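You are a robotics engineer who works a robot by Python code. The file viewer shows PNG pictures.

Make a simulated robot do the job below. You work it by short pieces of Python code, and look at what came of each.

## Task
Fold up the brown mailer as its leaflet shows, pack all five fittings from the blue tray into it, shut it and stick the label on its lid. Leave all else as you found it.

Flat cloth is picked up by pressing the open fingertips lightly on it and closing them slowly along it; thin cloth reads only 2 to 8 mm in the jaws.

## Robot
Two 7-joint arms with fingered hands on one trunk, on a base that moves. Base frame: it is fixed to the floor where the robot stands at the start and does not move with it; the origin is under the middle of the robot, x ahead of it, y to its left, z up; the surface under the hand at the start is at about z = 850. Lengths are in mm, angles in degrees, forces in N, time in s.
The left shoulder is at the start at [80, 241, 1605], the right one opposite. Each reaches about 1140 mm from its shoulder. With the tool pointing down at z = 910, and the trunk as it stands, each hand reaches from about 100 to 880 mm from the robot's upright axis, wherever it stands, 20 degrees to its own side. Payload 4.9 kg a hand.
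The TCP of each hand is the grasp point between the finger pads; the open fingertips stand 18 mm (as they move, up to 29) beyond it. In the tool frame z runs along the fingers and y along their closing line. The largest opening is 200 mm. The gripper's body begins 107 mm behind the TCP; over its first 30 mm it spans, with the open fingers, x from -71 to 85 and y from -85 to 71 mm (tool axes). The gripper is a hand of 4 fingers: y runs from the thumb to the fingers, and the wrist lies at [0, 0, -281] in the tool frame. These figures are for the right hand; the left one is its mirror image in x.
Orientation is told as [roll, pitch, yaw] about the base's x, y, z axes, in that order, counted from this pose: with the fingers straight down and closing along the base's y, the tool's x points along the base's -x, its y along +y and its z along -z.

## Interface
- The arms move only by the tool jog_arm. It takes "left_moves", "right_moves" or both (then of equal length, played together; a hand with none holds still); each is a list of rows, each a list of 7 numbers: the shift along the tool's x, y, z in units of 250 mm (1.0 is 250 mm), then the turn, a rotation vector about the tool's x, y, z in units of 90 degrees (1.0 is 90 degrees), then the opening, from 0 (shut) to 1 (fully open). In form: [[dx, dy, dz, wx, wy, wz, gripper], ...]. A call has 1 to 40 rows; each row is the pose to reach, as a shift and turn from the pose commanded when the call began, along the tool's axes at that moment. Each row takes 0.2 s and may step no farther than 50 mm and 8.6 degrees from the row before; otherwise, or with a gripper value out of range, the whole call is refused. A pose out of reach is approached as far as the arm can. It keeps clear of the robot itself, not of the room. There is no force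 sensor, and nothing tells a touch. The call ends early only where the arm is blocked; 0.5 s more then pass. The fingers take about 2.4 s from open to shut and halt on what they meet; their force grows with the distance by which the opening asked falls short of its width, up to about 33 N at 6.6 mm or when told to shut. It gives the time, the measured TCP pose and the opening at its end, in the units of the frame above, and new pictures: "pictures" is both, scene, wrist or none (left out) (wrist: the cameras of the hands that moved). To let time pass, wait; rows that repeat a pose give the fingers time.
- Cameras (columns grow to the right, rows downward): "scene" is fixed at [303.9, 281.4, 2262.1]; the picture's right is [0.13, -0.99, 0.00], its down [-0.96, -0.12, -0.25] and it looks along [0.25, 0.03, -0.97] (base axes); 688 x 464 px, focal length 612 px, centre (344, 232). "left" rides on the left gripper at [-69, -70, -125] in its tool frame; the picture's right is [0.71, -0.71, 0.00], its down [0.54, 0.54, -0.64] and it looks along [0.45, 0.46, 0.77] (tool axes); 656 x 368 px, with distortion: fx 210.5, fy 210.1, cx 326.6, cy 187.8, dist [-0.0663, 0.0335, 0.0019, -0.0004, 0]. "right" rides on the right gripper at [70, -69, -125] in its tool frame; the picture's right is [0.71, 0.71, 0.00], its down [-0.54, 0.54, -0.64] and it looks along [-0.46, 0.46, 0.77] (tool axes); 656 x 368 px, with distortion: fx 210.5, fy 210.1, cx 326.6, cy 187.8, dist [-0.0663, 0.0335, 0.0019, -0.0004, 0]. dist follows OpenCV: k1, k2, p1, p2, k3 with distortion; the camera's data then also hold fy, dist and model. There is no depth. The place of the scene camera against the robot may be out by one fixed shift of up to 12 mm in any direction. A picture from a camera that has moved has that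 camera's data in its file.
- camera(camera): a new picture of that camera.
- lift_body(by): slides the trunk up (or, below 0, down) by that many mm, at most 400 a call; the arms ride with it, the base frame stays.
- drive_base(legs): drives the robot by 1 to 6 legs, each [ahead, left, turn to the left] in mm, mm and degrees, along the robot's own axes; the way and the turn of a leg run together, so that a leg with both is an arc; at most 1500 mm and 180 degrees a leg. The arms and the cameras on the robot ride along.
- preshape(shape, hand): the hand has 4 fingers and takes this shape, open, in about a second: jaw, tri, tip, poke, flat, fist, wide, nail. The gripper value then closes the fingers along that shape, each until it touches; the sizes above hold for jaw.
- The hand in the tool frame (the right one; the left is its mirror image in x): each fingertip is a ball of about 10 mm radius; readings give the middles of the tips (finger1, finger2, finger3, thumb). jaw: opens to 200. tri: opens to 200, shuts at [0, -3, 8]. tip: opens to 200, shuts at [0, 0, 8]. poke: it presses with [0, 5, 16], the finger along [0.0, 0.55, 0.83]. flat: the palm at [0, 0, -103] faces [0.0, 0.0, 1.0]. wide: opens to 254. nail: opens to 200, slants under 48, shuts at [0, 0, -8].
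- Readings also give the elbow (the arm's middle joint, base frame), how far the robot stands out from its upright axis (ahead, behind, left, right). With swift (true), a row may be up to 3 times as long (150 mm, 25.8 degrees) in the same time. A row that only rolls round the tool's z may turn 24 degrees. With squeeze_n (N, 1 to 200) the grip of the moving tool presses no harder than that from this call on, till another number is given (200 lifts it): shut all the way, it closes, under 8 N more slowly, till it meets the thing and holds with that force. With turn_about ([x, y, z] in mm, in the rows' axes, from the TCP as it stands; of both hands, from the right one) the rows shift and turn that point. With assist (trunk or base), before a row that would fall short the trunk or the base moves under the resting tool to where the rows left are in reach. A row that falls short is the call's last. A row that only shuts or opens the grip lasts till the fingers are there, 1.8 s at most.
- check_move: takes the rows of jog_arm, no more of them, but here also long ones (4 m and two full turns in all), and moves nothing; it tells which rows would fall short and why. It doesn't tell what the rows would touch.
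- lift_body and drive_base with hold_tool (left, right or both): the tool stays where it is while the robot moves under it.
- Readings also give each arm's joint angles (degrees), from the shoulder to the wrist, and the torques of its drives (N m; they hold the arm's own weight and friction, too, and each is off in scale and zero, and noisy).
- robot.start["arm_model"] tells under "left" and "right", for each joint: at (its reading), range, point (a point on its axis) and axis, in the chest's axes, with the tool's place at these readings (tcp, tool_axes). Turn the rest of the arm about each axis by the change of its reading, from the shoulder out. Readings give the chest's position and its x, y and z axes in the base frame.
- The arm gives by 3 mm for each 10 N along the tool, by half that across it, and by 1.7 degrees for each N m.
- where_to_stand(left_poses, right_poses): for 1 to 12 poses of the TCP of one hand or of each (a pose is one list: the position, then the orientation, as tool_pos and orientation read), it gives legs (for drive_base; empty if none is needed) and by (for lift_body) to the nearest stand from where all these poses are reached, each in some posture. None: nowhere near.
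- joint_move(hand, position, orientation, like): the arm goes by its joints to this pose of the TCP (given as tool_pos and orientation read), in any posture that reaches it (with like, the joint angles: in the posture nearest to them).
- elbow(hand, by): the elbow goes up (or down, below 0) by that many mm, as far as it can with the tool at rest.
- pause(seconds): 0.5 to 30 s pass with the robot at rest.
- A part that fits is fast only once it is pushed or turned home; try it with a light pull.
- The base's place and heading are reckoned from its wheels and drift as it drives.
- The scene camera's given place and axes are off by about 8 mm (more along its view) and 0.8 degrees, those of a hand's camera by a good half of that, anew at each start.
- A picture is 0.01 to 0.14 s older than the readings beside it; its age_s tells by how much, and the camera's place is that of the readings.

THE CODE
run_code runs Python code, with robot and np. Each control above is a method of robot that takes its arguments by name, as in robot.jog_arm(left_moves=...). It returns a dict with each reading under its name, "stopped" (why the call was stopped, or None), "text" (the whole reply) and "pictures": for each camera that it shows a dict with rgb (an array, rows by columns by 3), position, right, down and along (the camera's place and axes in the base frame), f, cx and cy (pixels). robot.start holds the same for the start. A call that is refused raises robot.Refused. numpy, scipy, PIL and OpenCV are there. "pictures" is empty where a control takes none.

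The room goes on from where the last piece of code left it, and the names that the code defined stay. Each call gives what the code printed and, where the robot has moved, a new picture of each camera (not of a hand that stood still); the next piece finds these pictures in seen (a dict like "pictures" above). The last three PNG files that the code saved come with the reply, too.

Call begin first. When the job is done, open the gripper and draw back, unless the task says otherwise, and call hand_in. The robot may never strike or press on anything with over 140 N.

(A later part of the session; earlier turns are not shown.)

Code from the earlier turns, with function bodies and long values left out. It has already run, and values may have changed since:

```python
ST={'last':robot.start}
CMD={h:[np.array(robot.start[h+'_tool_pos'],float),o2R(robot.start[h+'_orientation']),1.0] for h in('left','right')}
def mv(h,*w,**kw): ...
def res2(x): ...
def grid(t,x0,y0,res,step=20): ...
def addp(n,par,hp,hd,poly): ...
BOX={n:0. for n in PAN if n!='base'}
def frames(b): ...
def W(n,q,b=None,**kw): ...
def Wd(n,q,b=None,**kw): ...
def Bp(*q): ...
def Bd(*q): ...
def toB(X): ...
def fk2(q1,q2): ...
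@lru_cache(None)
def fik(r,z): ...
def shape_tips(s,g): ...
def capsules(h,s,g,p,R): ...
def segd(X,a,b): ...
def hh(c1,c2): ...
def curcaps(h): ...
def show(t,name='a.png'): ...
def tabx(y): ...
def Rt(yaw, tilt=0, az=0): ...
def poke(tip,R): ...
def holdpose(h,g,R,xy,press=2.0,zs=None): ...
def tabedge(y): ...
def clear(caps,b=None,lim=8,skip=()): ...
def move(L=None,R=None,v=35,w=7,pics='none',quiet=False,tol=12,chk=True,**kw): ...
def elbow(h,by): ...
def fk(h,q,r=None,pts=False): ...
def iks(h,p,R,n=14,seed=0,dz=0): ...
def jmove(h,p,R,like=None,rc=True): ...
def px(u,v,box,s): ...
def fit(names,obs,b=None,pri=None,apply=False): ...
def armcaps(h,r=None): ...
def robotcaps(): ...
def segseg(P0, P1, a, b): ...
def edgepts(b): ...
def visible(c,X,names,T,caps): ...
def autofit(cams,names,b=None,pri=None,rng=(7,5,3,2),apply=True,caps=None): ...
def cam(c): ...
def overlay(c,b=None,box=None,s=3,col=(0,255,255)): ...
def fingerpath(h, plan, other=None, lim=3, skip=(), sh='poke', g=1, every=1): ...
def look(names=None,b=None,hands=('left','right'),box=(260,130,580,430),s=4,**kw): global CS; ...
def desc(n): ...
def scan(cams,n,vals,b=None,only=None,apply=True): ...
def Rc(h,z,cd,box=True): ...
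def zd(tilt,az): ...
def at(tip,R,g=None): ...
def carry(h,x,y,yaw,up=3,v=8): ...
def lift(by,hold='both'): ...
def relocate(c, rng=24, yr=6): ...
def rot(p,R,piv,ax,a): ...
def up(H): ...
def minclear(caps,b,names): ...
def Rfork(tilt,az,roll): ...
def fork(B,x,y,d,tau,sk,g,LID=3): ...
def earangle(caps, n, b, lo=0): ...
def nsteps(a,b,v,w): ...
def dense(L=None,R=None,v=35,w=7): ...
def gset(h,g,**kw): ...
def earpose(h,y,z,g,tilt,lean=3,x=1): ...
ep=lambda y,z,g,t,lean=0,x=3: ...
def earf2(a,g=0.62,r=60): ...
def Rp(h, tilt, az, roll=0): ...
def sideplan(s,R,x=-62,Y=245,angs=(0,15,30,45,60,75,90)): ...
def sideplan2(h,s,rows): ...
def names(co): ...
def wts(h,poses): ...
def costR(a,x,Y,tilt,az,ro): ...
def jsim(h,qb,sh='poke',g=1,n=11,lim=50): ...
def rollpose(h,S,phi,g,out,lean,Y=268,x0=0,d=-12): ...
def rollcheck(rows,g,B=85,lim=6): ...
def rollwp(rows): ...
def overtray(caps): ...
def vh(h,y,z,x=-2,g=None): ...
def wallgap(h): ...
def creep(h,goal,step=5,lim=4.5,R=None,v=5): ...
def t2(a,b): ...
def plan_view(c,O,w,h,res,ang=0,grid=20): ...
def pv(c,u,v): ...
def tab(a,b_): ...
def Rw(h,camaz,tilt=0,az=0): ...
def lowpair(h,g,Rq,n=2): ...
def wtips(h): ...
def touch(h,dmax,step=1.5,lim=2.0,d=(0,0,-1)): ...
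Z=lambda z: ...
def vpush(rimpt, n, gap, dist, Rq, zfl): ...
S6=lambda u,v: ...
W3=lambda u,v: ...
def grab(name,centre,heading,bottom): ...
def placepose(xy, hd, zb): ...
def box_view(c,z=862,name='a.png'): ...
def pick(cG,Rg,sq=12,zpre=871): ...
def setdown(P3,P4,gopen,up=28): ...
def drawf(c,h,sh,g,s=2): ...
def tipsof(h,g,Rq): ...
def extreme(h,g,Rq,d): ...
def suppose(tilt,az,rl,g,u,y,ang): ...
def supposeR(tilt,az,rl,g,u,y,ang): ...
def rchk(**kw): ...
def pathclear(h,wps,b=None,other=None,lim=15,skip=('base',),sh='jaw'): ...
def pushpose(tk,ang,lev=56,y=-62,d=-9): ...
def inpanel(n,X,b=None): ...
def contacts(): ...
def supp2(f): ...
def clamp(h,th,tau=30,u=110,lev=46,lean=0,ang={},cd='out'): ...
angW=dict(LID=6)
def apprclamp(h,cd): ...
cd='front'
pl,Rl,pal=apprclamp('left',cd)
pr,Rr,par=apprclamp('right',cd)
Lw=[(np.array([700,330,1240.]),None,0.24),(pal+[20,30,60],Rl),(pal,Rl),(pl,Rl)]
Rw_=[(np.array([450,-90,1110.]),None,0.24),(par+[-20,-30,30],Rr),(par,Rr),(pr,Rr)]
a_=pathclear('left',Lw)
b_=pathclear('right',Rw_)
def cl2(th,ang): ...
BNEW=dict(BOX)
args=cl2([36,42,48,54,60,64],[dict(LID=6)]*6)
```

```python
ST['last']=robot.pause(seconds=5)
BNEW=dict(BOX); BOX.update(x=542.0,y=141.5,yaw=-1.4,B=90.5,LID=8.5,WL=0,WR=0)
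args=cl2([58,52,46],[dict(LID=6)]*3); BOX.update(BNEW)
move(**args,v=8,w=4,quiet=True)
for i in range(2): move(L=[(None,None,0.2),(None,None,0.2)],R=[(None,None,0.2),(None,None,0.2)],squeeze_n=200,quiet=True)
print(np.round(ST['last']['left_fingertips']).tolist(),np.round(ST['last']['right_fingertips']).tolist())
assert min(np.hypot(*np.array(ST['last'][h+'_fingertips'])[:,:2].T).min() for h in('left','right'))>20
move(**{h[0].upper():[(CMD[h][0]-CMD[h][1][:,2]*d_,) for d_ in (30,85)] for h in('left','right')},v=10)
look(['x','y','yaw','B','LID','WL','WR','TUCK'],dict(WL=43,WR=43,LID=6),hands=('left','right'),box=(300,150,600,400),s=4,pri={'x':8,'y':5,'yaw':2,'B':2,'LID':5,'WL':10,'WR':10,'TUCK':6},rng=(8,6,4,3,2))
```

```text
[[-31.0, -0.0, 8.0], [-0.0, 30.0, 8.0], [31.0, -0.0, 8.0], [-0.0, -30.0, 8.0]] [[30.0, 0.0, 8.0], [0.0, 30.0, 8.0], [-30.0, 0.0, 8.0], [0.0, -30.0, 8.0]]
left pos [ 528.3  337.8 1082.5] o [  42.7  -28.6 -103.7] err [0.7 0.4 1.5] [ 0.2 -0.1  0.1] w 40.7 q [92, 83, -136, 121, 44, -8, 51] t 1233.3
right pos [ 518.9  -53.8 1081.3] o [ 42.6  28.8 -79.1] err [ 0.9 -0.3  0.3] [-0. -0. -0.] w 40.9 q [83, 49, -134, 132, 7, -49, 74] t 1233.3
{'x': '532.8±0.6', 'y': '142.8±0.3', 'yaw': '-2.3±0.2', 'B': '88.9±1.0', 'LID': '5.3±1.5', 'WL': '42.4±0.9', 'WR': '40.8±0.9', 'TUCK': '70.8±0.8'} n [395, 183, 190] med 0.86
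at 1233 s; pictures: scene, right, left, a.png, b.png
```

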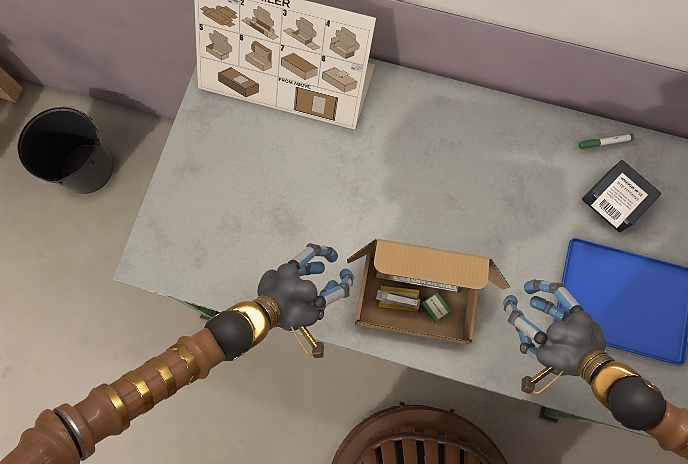

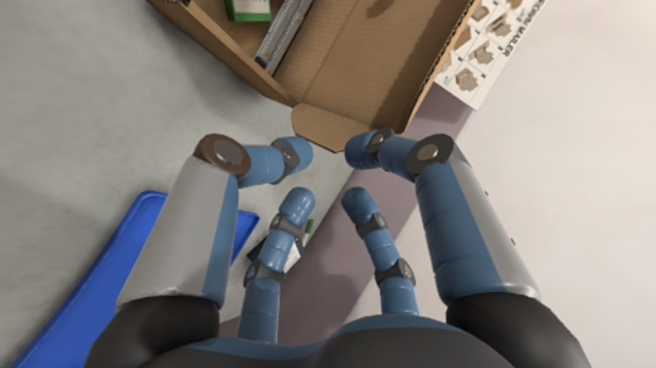

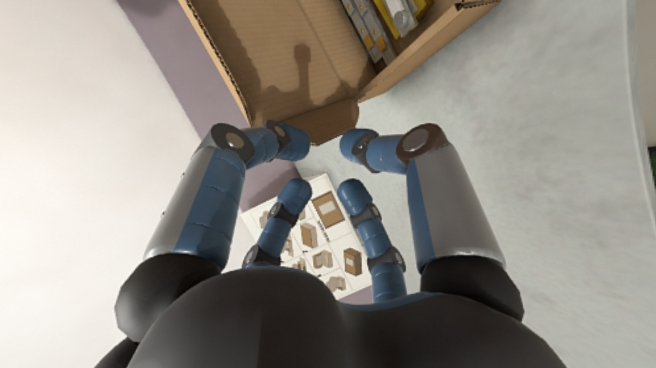

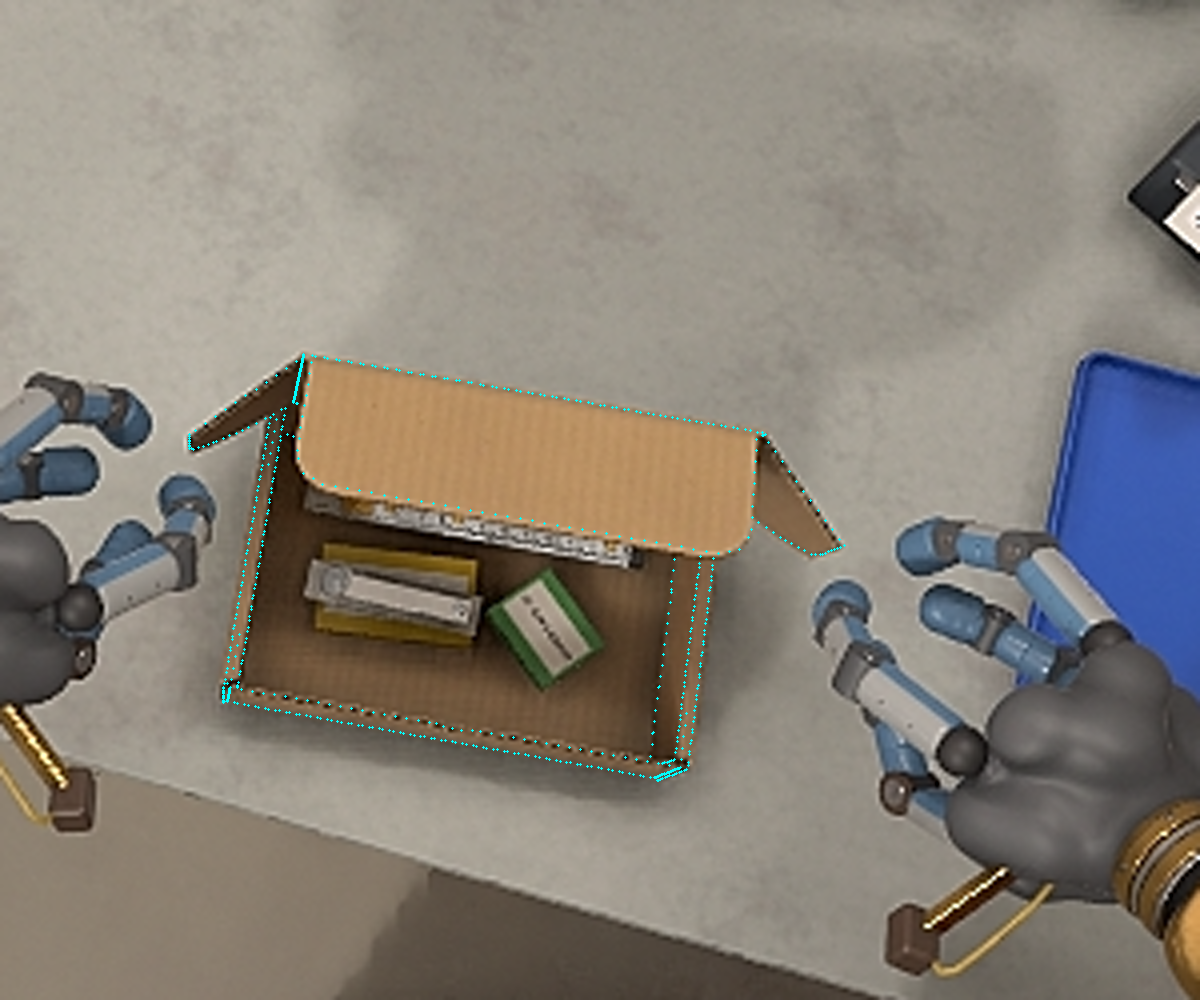

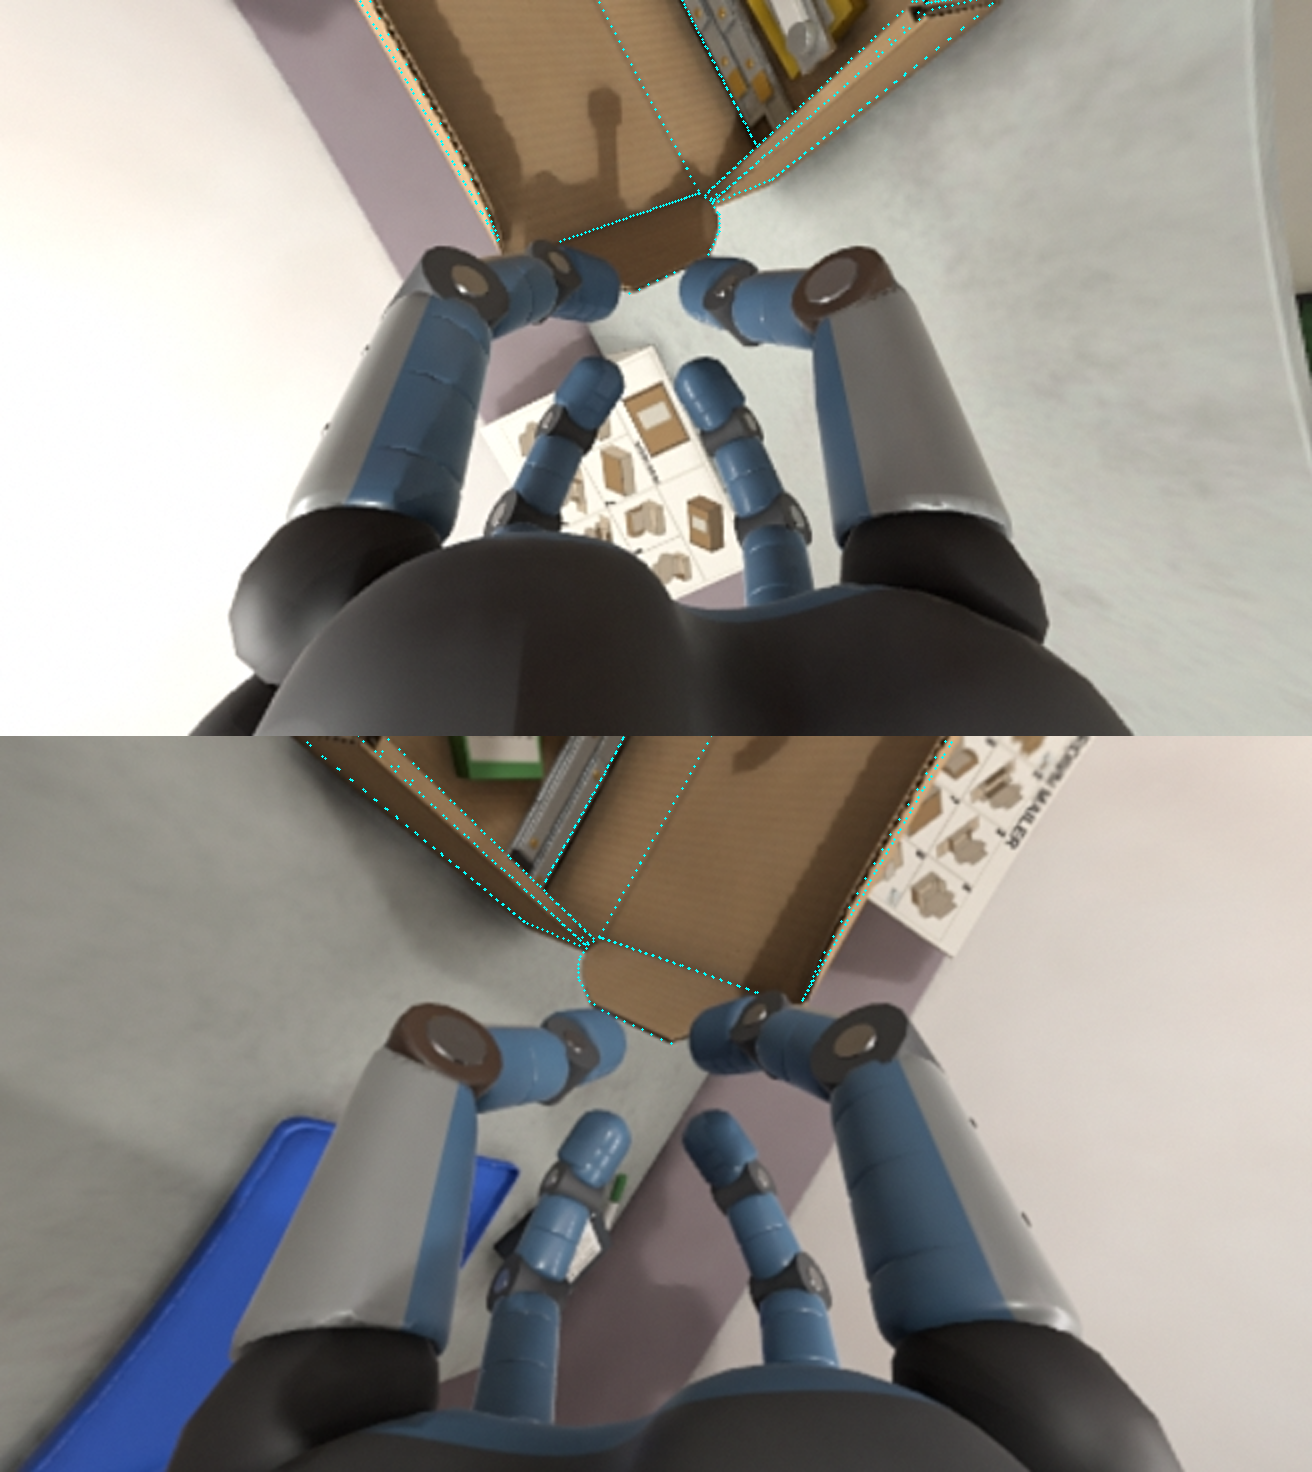

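```python
BOX.update(B=89.5,LID=4.7)
def corner(h,th,lid,psi,u=118,lA=43,g=0.42,cam_='AD',thf=93,dA=10,dB=10,b=None):
    s_=1 if h=='left' else -1; k='WL' if s_>0 else 'WR'; b=b or BOX; kw={'LID':lid}
    L_=np.sqrt(2)*(10+100*g)
    Af=inpanel('LID',W(k,(160+u,s_*(116.5+lA),-dA),b,**{**kw,k:thf}),{**b,**kw})
    dz=Af[2]+dB; Bf=np.array([Af[0],Af[1]-s_*np.sqrt(L_**2-dz**2),-dB])
    e1=(Af-Bf)/L_; o=np.array([0,s_*abs(e1[2]),-abs(e1[1])]); ps=np.radians(psi)
    z=-(np.cos(ps)*np.array([1.,0,0])+np.sin(ps)*o); o2=np.cos(ps)*o-np.sin(ps)*np.array([1.,0,0])
    cen=(Af+Bf)/2+o2*L_/2; cdv={'AD':e1,'AB':-o2,'CD':o2,'BC':-e1}[cam_]
    Rl_,tl_=frames({**b,**kw})['LID']; Rq=Rc(h,Rl_@z,Rl_@cdv,box=False)
    sh_=W(k,(160+u,s_*(116.5+lA),-dA),b,**{**kw,k:th})-(Rl_@Af+tl_)
    return at(Rl_@cen+tl_+sh_,Rq,g)
seq=[(35,4.7,17,122),(60,4.7,17,122),(93,4.7,17,122),(93,20,24,118),(93,40,35,114),(93,60,45,114)]
for th,lid,psi,u in seq:
    b={**BOX,'WL':max(th,42),'WR':max(th,42),'LID':lid}; pl_=corner('left',th,lid,psi,u); pr_=corner('right',th,lid,psi,u)
    cl=capsules('left','jaw',.42,*pl_[:2]); cr=capsules('right','jaw',.42,*pr_[:2])
    print(th,lid,pl_[0].round(),Bd(1,0,0)@pl_[1][:,2],clear(cl,b,8),hh(cl,cr)[0])
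for cm in ('AD','AB'):
    Lw=[(CMD['left'][0]+[20,30,50],None,.42),(corner('left',35,4.7,17,122,cam_=cm)[0]+Bd(0,25,70),corner('left',35,4.7,17,122,cam_=cm)[1])]+[corner('left',*q_,cam_=cm) for q_ in seq]
    Rw_=[(CMD['right'][0]+[20,-30,50],None,.42),(corner('right',35,4.7,17,122,cam_=cm)[0]+Bd(0,-25,70),corner('right',35,4.7,17,122,cam_=cm)[1])]+[corner('right',*q_,cam_=cm) for q_ in seq]
    print(cm,rchk(L=Lw,R=Rw_))
```

```text
35 4.7 [ 648.  298. 1052.] -0.13016990285568397 {'f1b/WL': -0.4, 'f1tip/WL': -1.4} 160.5
60 4.7 [ 632.  288. 1051.] -0.13016990285568397 {'f1b/WL': -0.5, 'f1tip/WL': -3.4} 138.9
93 4.7 [ 620.  266. 1050.] -0.13016990285568397 {'f2b/LID': 3.3, 'f2tip/LID': -0.9, 'f2b/TUCK': 6.3, 'f1b/WL': 5.4, 'f1tip/WL': -0.9} 94.0
93 20 [ 591.  266. 1037.] 0.04169452524839271 {'f2b/LID': 5.0, 'f2tip/LID': -0.9, 'f1b/WL': 5.5, 'f1tip/WL': -1.0} 104.5
93 40 [ 562.  266. 1012.] 0.21715842745544994 {'f2b/LID': 7.7, 'f2tip/LID': -0.9, 'f1b/WL': 7.6, 'f1tip/WL': -0.9} 110.7
93 60 [541. 265. 982.] 0.3628485002980704 {'f2tip/LID': -0.9, 'f1tip/WL': -0.9} 115.9
AD every row is in reach
AB every row is in reach
at 1233 s; pictures: scene
```

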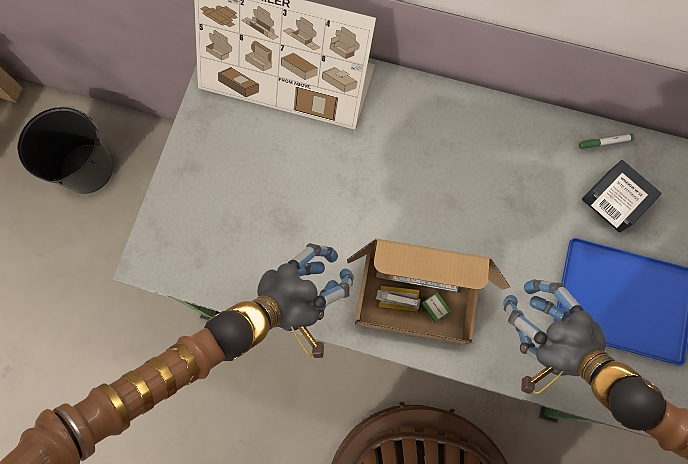

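```python
def corner2(h,th,lid,psi,u,thf=95,b=None,**kw):
    s_=1 if h=='left' else -1; k='WL' if s_>0 else 'WR'; b={**(b or BOX),'LID':lid}
    p_,Rq,g_=corner(h,thf,lid,psi,u,thf=thf,b=b,**kw); R0_,t0_=frames({**b,k:thf})[k]; R1_,t1_=frames({**b,k:th})[k]; Q=R1_@R0_.T
    return t1_+Q@(p_-t0_),Q@Rq,g_
def both(seq,**kw): return dict(L=[corner2('left',*q_,**kw) for q_ in seq],R=[corner2('right',*q_,**kw) for q_ in seq])
st=both([(28,4.7,17,120)]); Lw=[(CMD['left'][0]+[10,40,60],None,.42),(st['L'][0][0]+Bd(15,25,80),st['L'][0][1]),st['L'][0]]
Rw_=[(CMD['right'][0]+[10,-40,60],None,.42),(st['R'][0][0]+Bd(15,-25,80),st['R'][0][1]),st['R'][0]]
a_=pathclear('left',Lw); b_=pathclear('right',Rw_); print(a_,b_)
sq=both([(t_,4.7,17,120) for t_ in (40,60,80,95)]+[(95,20,24,116),(95,40,35,113),(95,60,45,113)])
print(rchk(L=Lw+sq['L'],R=Rw_+sq['R']))
for q_,t_ in zip(sq['L'],(40,60,80,95)): print(t_,clear(capsules('left','jaw',.42,*q_[:2]),{**BOX,'WL':t_},8))
assert min(list(a_[0].values())+list(b_[0].values())+[99])>4
move(L=Lw,R=Rw_,v=22,w=7); gset('left',.42); gset('right',.42)
look(['x','y','yaw','B','LID','WL','WR'],hands=('left','right'),box=(300,150,600,400),s=4,pri={'x':3,'y':3,'yaw':2,'B':1,'LID':3,'WL':5,'WR':5},rng=(4,3,2))
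```

```text
({'f2tip/TUCK': -9.5, 'f2tip/LID': 14.8, 'f2b/TUCK': -10.2, 'f2a/TUCK': -6.9, 'f1tip/WL': 9.4}, (1000000000.0,)) ({'f2tip/TUCK': -9.8, 'f2tip/LID': 14.8, 'f2b/TUCK': -10.8, 'f2a/TUCK': -7.0, 'f1tip/WR': 8.4}, (1000000000.0,))
every row is in reach
40 {'f2a/TUCK': -3.6, 'f2b/TUCK': -10.4, 'f1b/WL': 4.9, 'f1tip/WL': -0.9}
60 {'f2b/LID': 7.4, 'f2tip/LID': 6.1, 'f2a/TUCK': 3.0, 'f2b/TUCK': -9.6, 'f1b/WL': 4.9, 'f1tip/WL': -0.9}
80 {'f2b/LID': -10.6, 'f2tip/LID': -9.8, 'f2b/TUCK': -8.6, 'f2tip/TUCK': 7.3, 'f1b/WL': 4.9, 'f1tip/WL': -0.9}
95 {'f2b/LID': 3.4, 'f2tip/LID': -1.0, 'f2b/TUCK': 6.8, 'f1b/WL': 4.9, 'f1tip/WL': -0.9}
Traceback (most recent call last):
  File "code197", line 12, in <module>
    assert min(list(a_[0].values())+list(b_[0].values())+[99])>4
           ^^^^^^^^^^^^^^^^^^^^^^^^^^^^^^^^^^^^^^^^^^^^^^^^^^^^^
AssertionError
at 1233 s; pictures: scene
```

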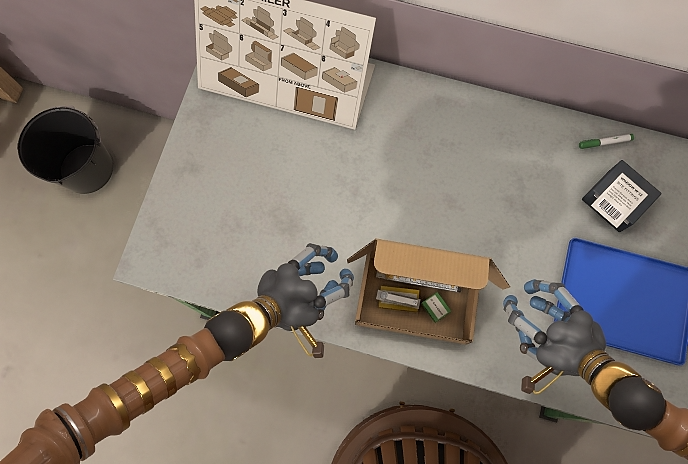

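```python
def both(seq,**kw): return dict(L=[corner('left',*q_,thf=95,**kw) for q_ in seq],R=[corner('right',*q_,thf=95,**kw) for q_ in seq])
st=both([(25,4.7,30,120)]); Lw=[(CMD['left'][0]+[10,40,60],None,.42),(st['L'][0][0]+Bd(15,25,80),st['L'][0][1]),st['L'][0]]
Rw_=[(CMD['right'][0]+[10,-40,60],None,.42),(st['R'][0][0]+Bd(15,-25,80),st['R'][0][1]),st['R'][0]]
a_=pathclear('left',Lw); b_=pathclear('right',Rw_); print(a_,b_)
sq=both([(40,4.7,30,120),(60,4.7,28,120),(80,4.7,24,120),(95,4.7,22,120),(95,20,26,116),(95,40,35,113),(95,60,45,113)])
print(rchk(L=Lw+sq['L'],R=Rw_+sq['R']))
for q_,t_ in zip(sq['L'],(40,60,80,95)): print(t_,clear(capsules('left','jaw',.42,*q_[:2]),{**BOX,'WL':t_},8))
assert min(list(a_[0].values())+list(b_[0].values())+[99])>4
move(L=Lw,R=Rw_,v=22,w=7); gset('left',.42); gset('right',.42)
look(['x','y','yaw','B','LID','WL','WR'],hands=('left','right'),box=(300,150,600,400),s=4,pri={'x':3,'y':3,'yaw':2,'B':1,'LID':3,'WL':5,'WR':5},rng=(4,3,2))
```

```text
({'f1b/WL': 9.2, 'f1tip/WL': 9.0}, (1000000000.0,)) ({'f1b/WR': 7.9, 'f1tip/WR': 7.7}, (1000000000.0,))
every row is in reach
40 {'f1b/WL': -1.5, 'f1tip/WL': -3.4}
60 {'f1b/WL': 1.3, 'f1tip/WL': -1.0}
80 {'f2tip/LID': 2.1, 'f1b/WL': 3.8, 'f1tip/WL': -0.9}
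95 {'f2b/LID': 4.5, 'f2tip/LID': -1.0, 'f1b/WL': 6.0, 'f1tip/WL': -0.9}
left pos [ 655.3  299.5 1041. ] o [ 22.3 -16.7 175.5] err [ 0.2  0.8 -0.8] [-0.2  0.2  0. ] w 83.3 q [43, 88, -130, 74, -49, 60, 100] t 1238.6
right pos [ 641.6  -22.5 1041.6] o [22.1 16.6 -0.3] err [-0.4  0.1 -0.2] [ 0.1  0.1 -0.1] w 84.8 q [27, 80, -119, 82, 115, -53, -46] t 1238.6
left tips [[-52, 0, 8], [0, 51, 8], [52, 0, 8], [-1, -52, 8]]
right tips [[52, 0, 8], [1, 53, 8], [-51, 1, 8], [0, -52, 7]]
{'x': '534.1±0.4', 'y': '142.8±0.3', 'yaw': '-2.4±0.1', 'B': '86.9±0.6', 'LID': '8.6±0.9', 'WL': '45.2±1.2', 'WR': '43.7±1.2'} n [400, 206, 219] med 0.76
at 1240 s; pictures: scene, right, left, a.png, b.png
```

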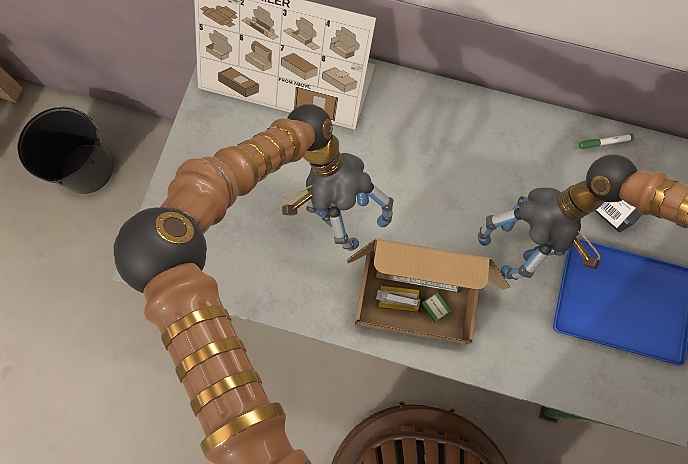

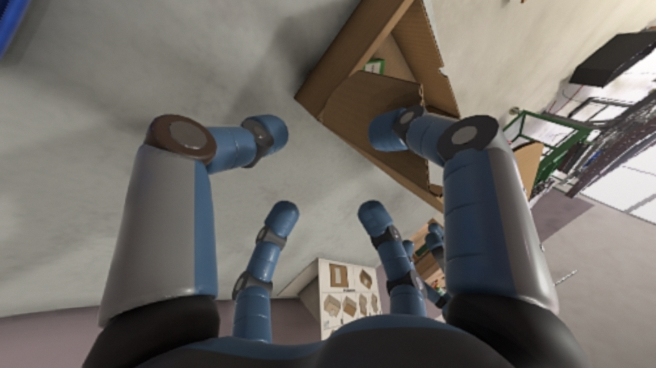

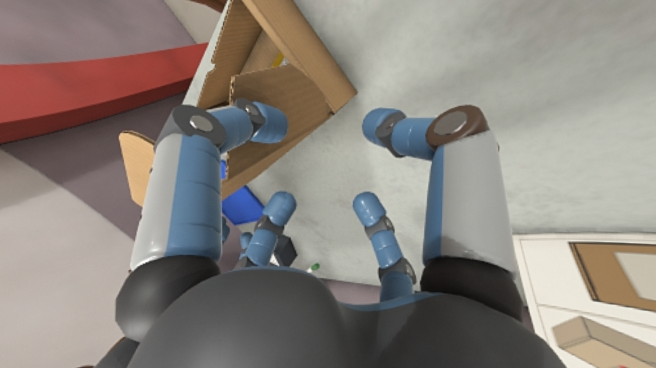

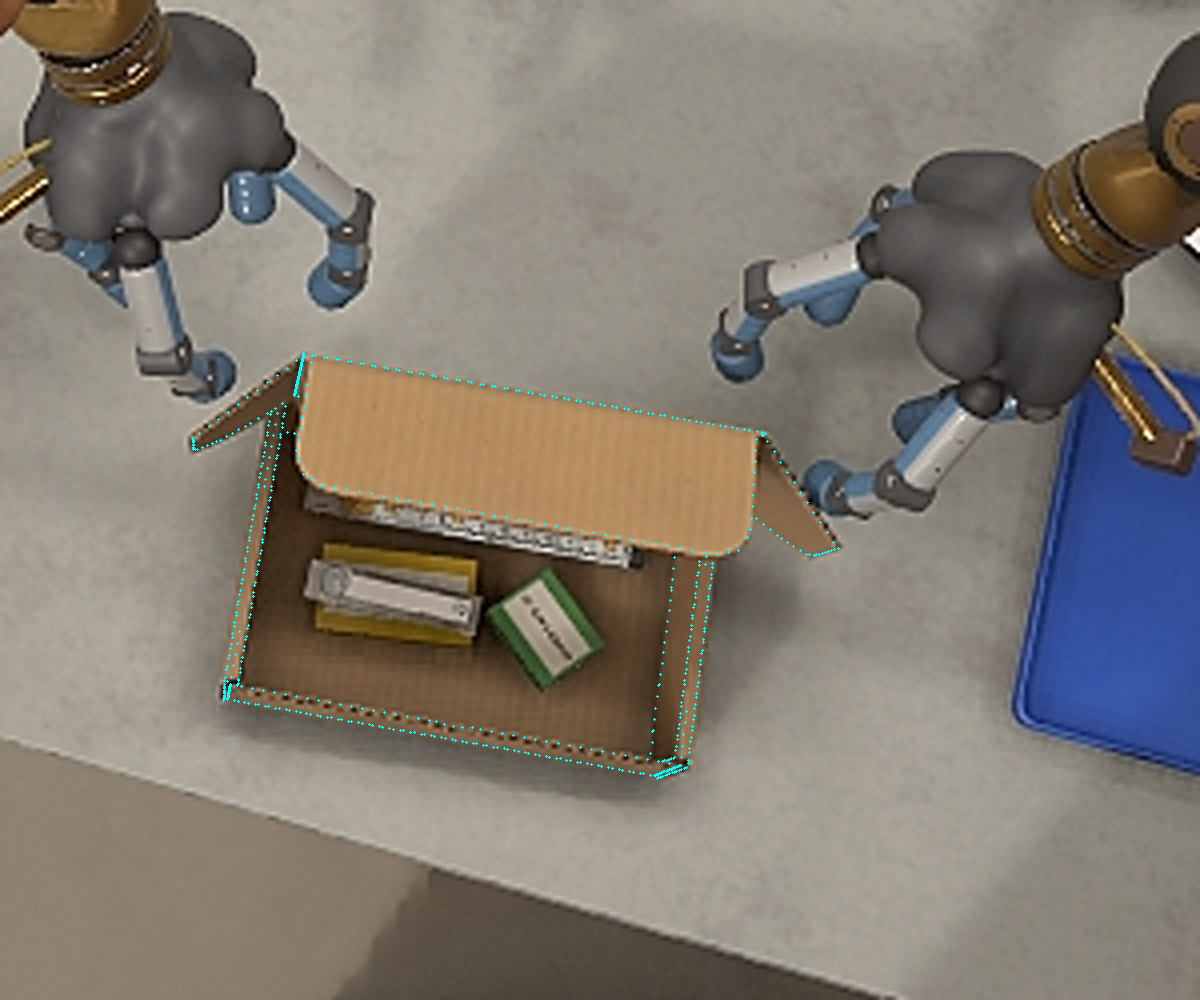

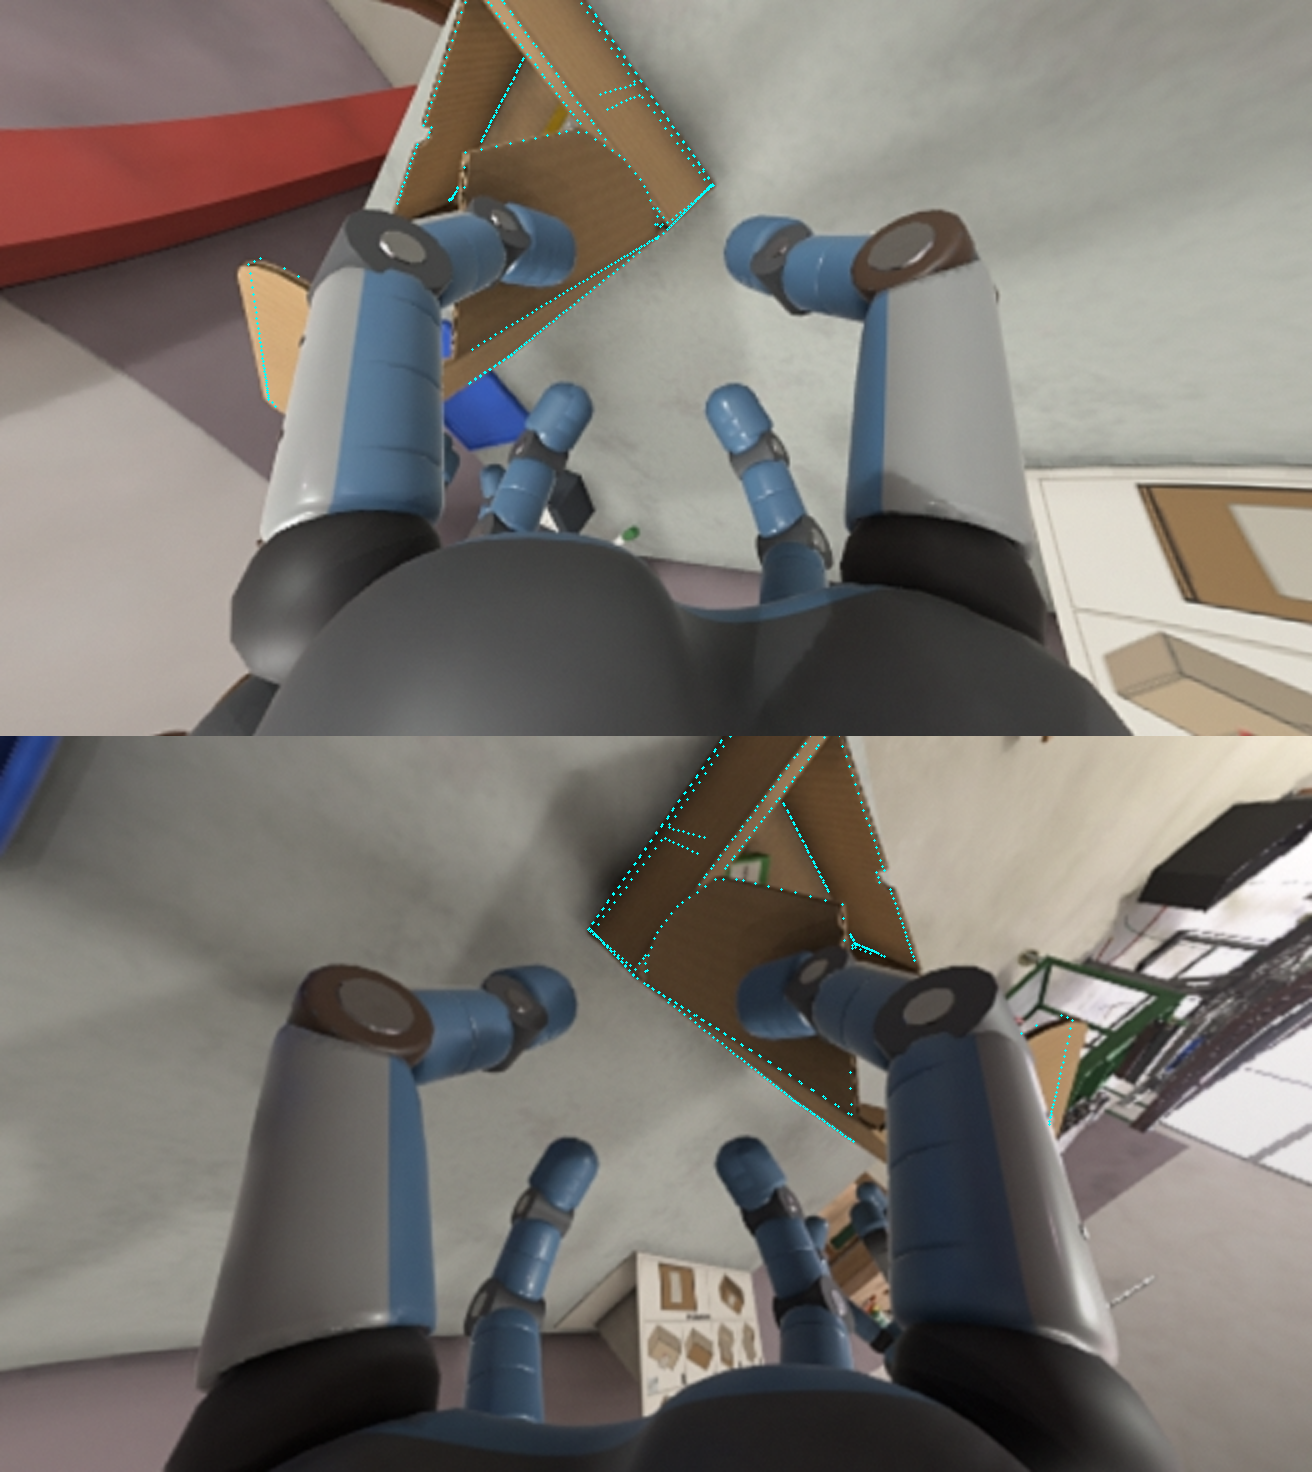

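```python
BOX.update(x=533.6,B=88,LID=7)
sq=both([(35,6.5,30,121),(45,6.5,30,120),(55,6,29,119),(65,6,27,118),(75,6,25,118)])
move(**sq,v=5,w=2)
look(['x','y','yaw','B','LID','WL','WR'],dict(WL=74,WR=74),hands=('left','right'),box=(300,150,600,400),s=4,pri={'x':5,'y':5,'yaw':2,'B':1,'LID':5,'WL':8,'WR':8},rng=(6,4,3,2))
def contacts():
    for h,k in (('left','WL'),('right','WR')): t_=wtips(h); print(h,'A',inpanel(k,t_[0]).round(1),'B',inpanel('LID',t_[1]).round(1))
contacts()
```

```text
left pos [ 628.3  278.4 1041.8] o [ 18.1 -13.5 176.6] err [-0.   0.4  1. ] [ 0.1  0.1 -0.2] w 83.3 q [44, 91, -131, 86, -57, 52, 110] t 1242.0
right pos [ 616.6   -1.1 1041.6] o [18.2 13.6 -1.4] err [-0.2 -1.4  0.8] [0.  0.2 0.1] w 84.5 q [24, 85, -123, 88, 111, -47, -36] t 1242.0
{'x': '531.4±0.4', 'y': '143.5±0.3', 'yaw': '-2.6±0.2', 'B': '89.7±1.0', 'LID': '2.3±1.6', 'WL': '79.1±1.0', 'WR': '73.8±1.8'} n [298, 171, 177] med 0.98
left A [277.1 157.8 -14.7] B [278.5  88.  -14.6]
right A [ 276.7 -159.6  -12. ] B [279.1 -88.  -14.4]
at 1242 s; pictures: scene, right, left, a.png, b.png
```

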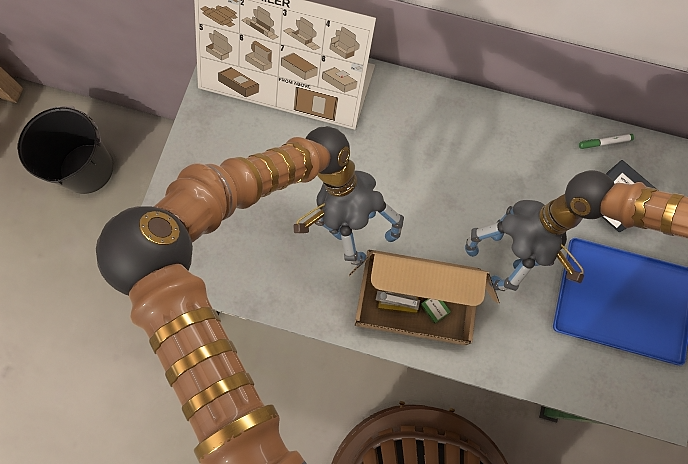

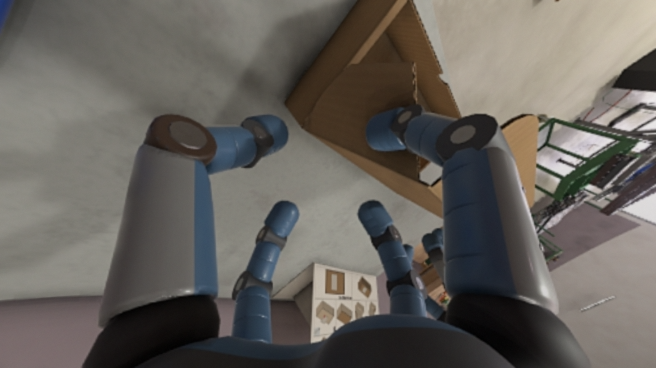

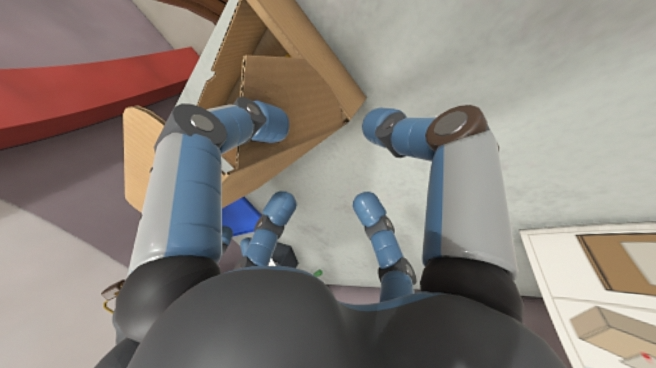

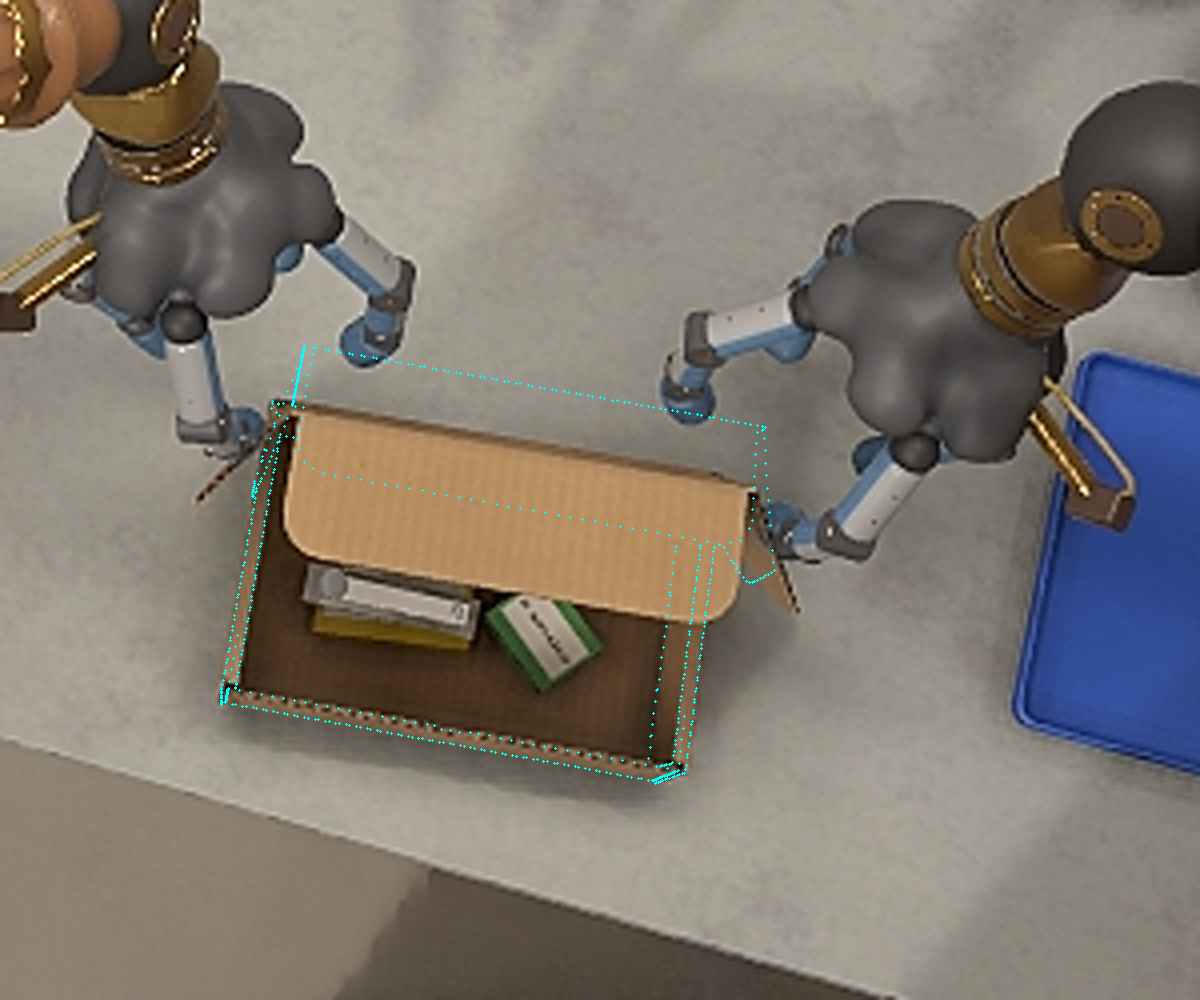

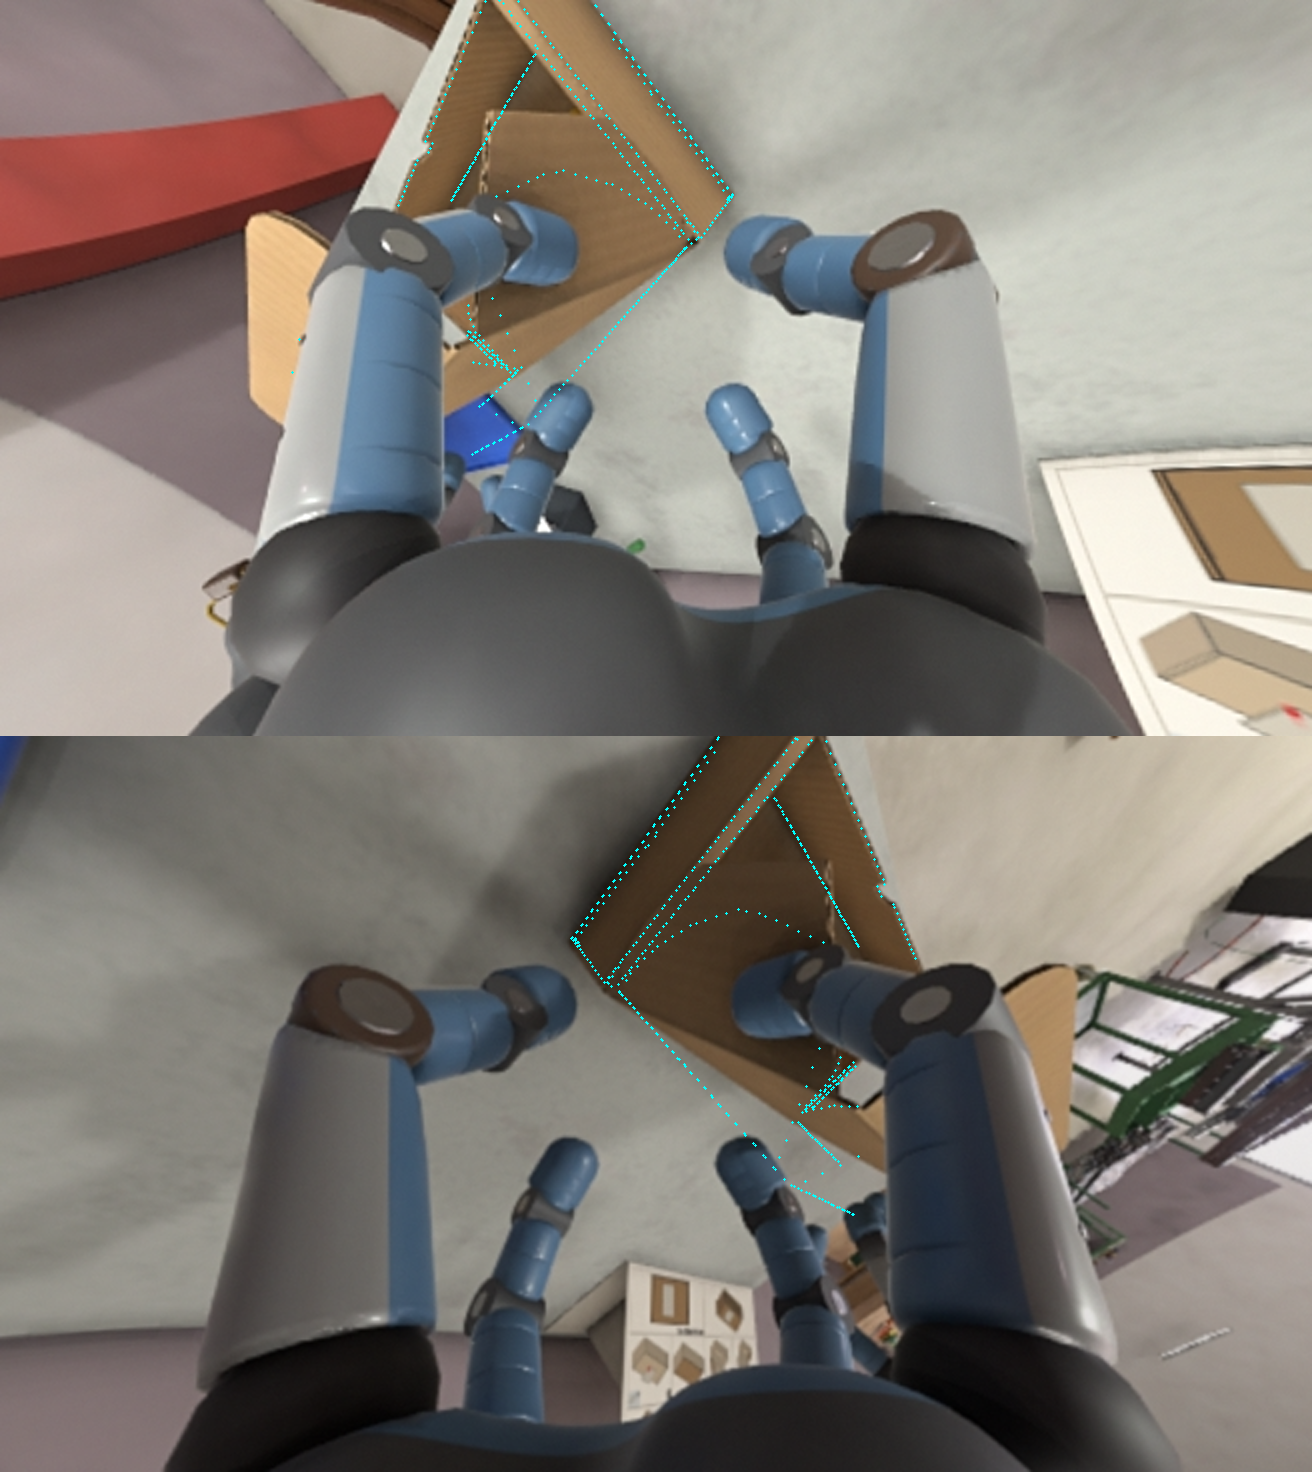

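```python
look(['x','y','yaw','B','LID','WL','WR','TUCK'],dict(B=90,LID=18,WL=50,WR=52),hands=('left','right'),box=(300,150,600,400),s=4,pri={'x':5,'y':5,'yaw':2,'B':1,'LID':5,'WL':8,'WR':8,'TUCK':4},rng=(6,4,3,2)); contacts()
print(clear(curcaps('left'),BOX,6),clear(curcaps('right'),BOX,6))
```

```text
{'x': '532.0±0.4', 'y': '143.4±0.3', 'yaw': '-2.1±0.1', 'B': '86.7±0.6', 'LID': '19.2±0.9', 'WL': '54.0±1.2', 'WR': '56.9±1.2', 'TUCK': '66.2±0.5'} n [379, 222, 230] med 0.82
left A [283.8 139.2 -10.8] B [272.7  87.4 -38.8]
right A [ 284.1 -141.5  -12.1] B [273.7 -88.5 -37.5]
{'f1b/WL': -1.1, 'f1tip/WL': -2.6} {'f1b/WR': 1.0, 'f1tip/WR': -1.0}
at 1242 s; pictures: a.png, b.png
```

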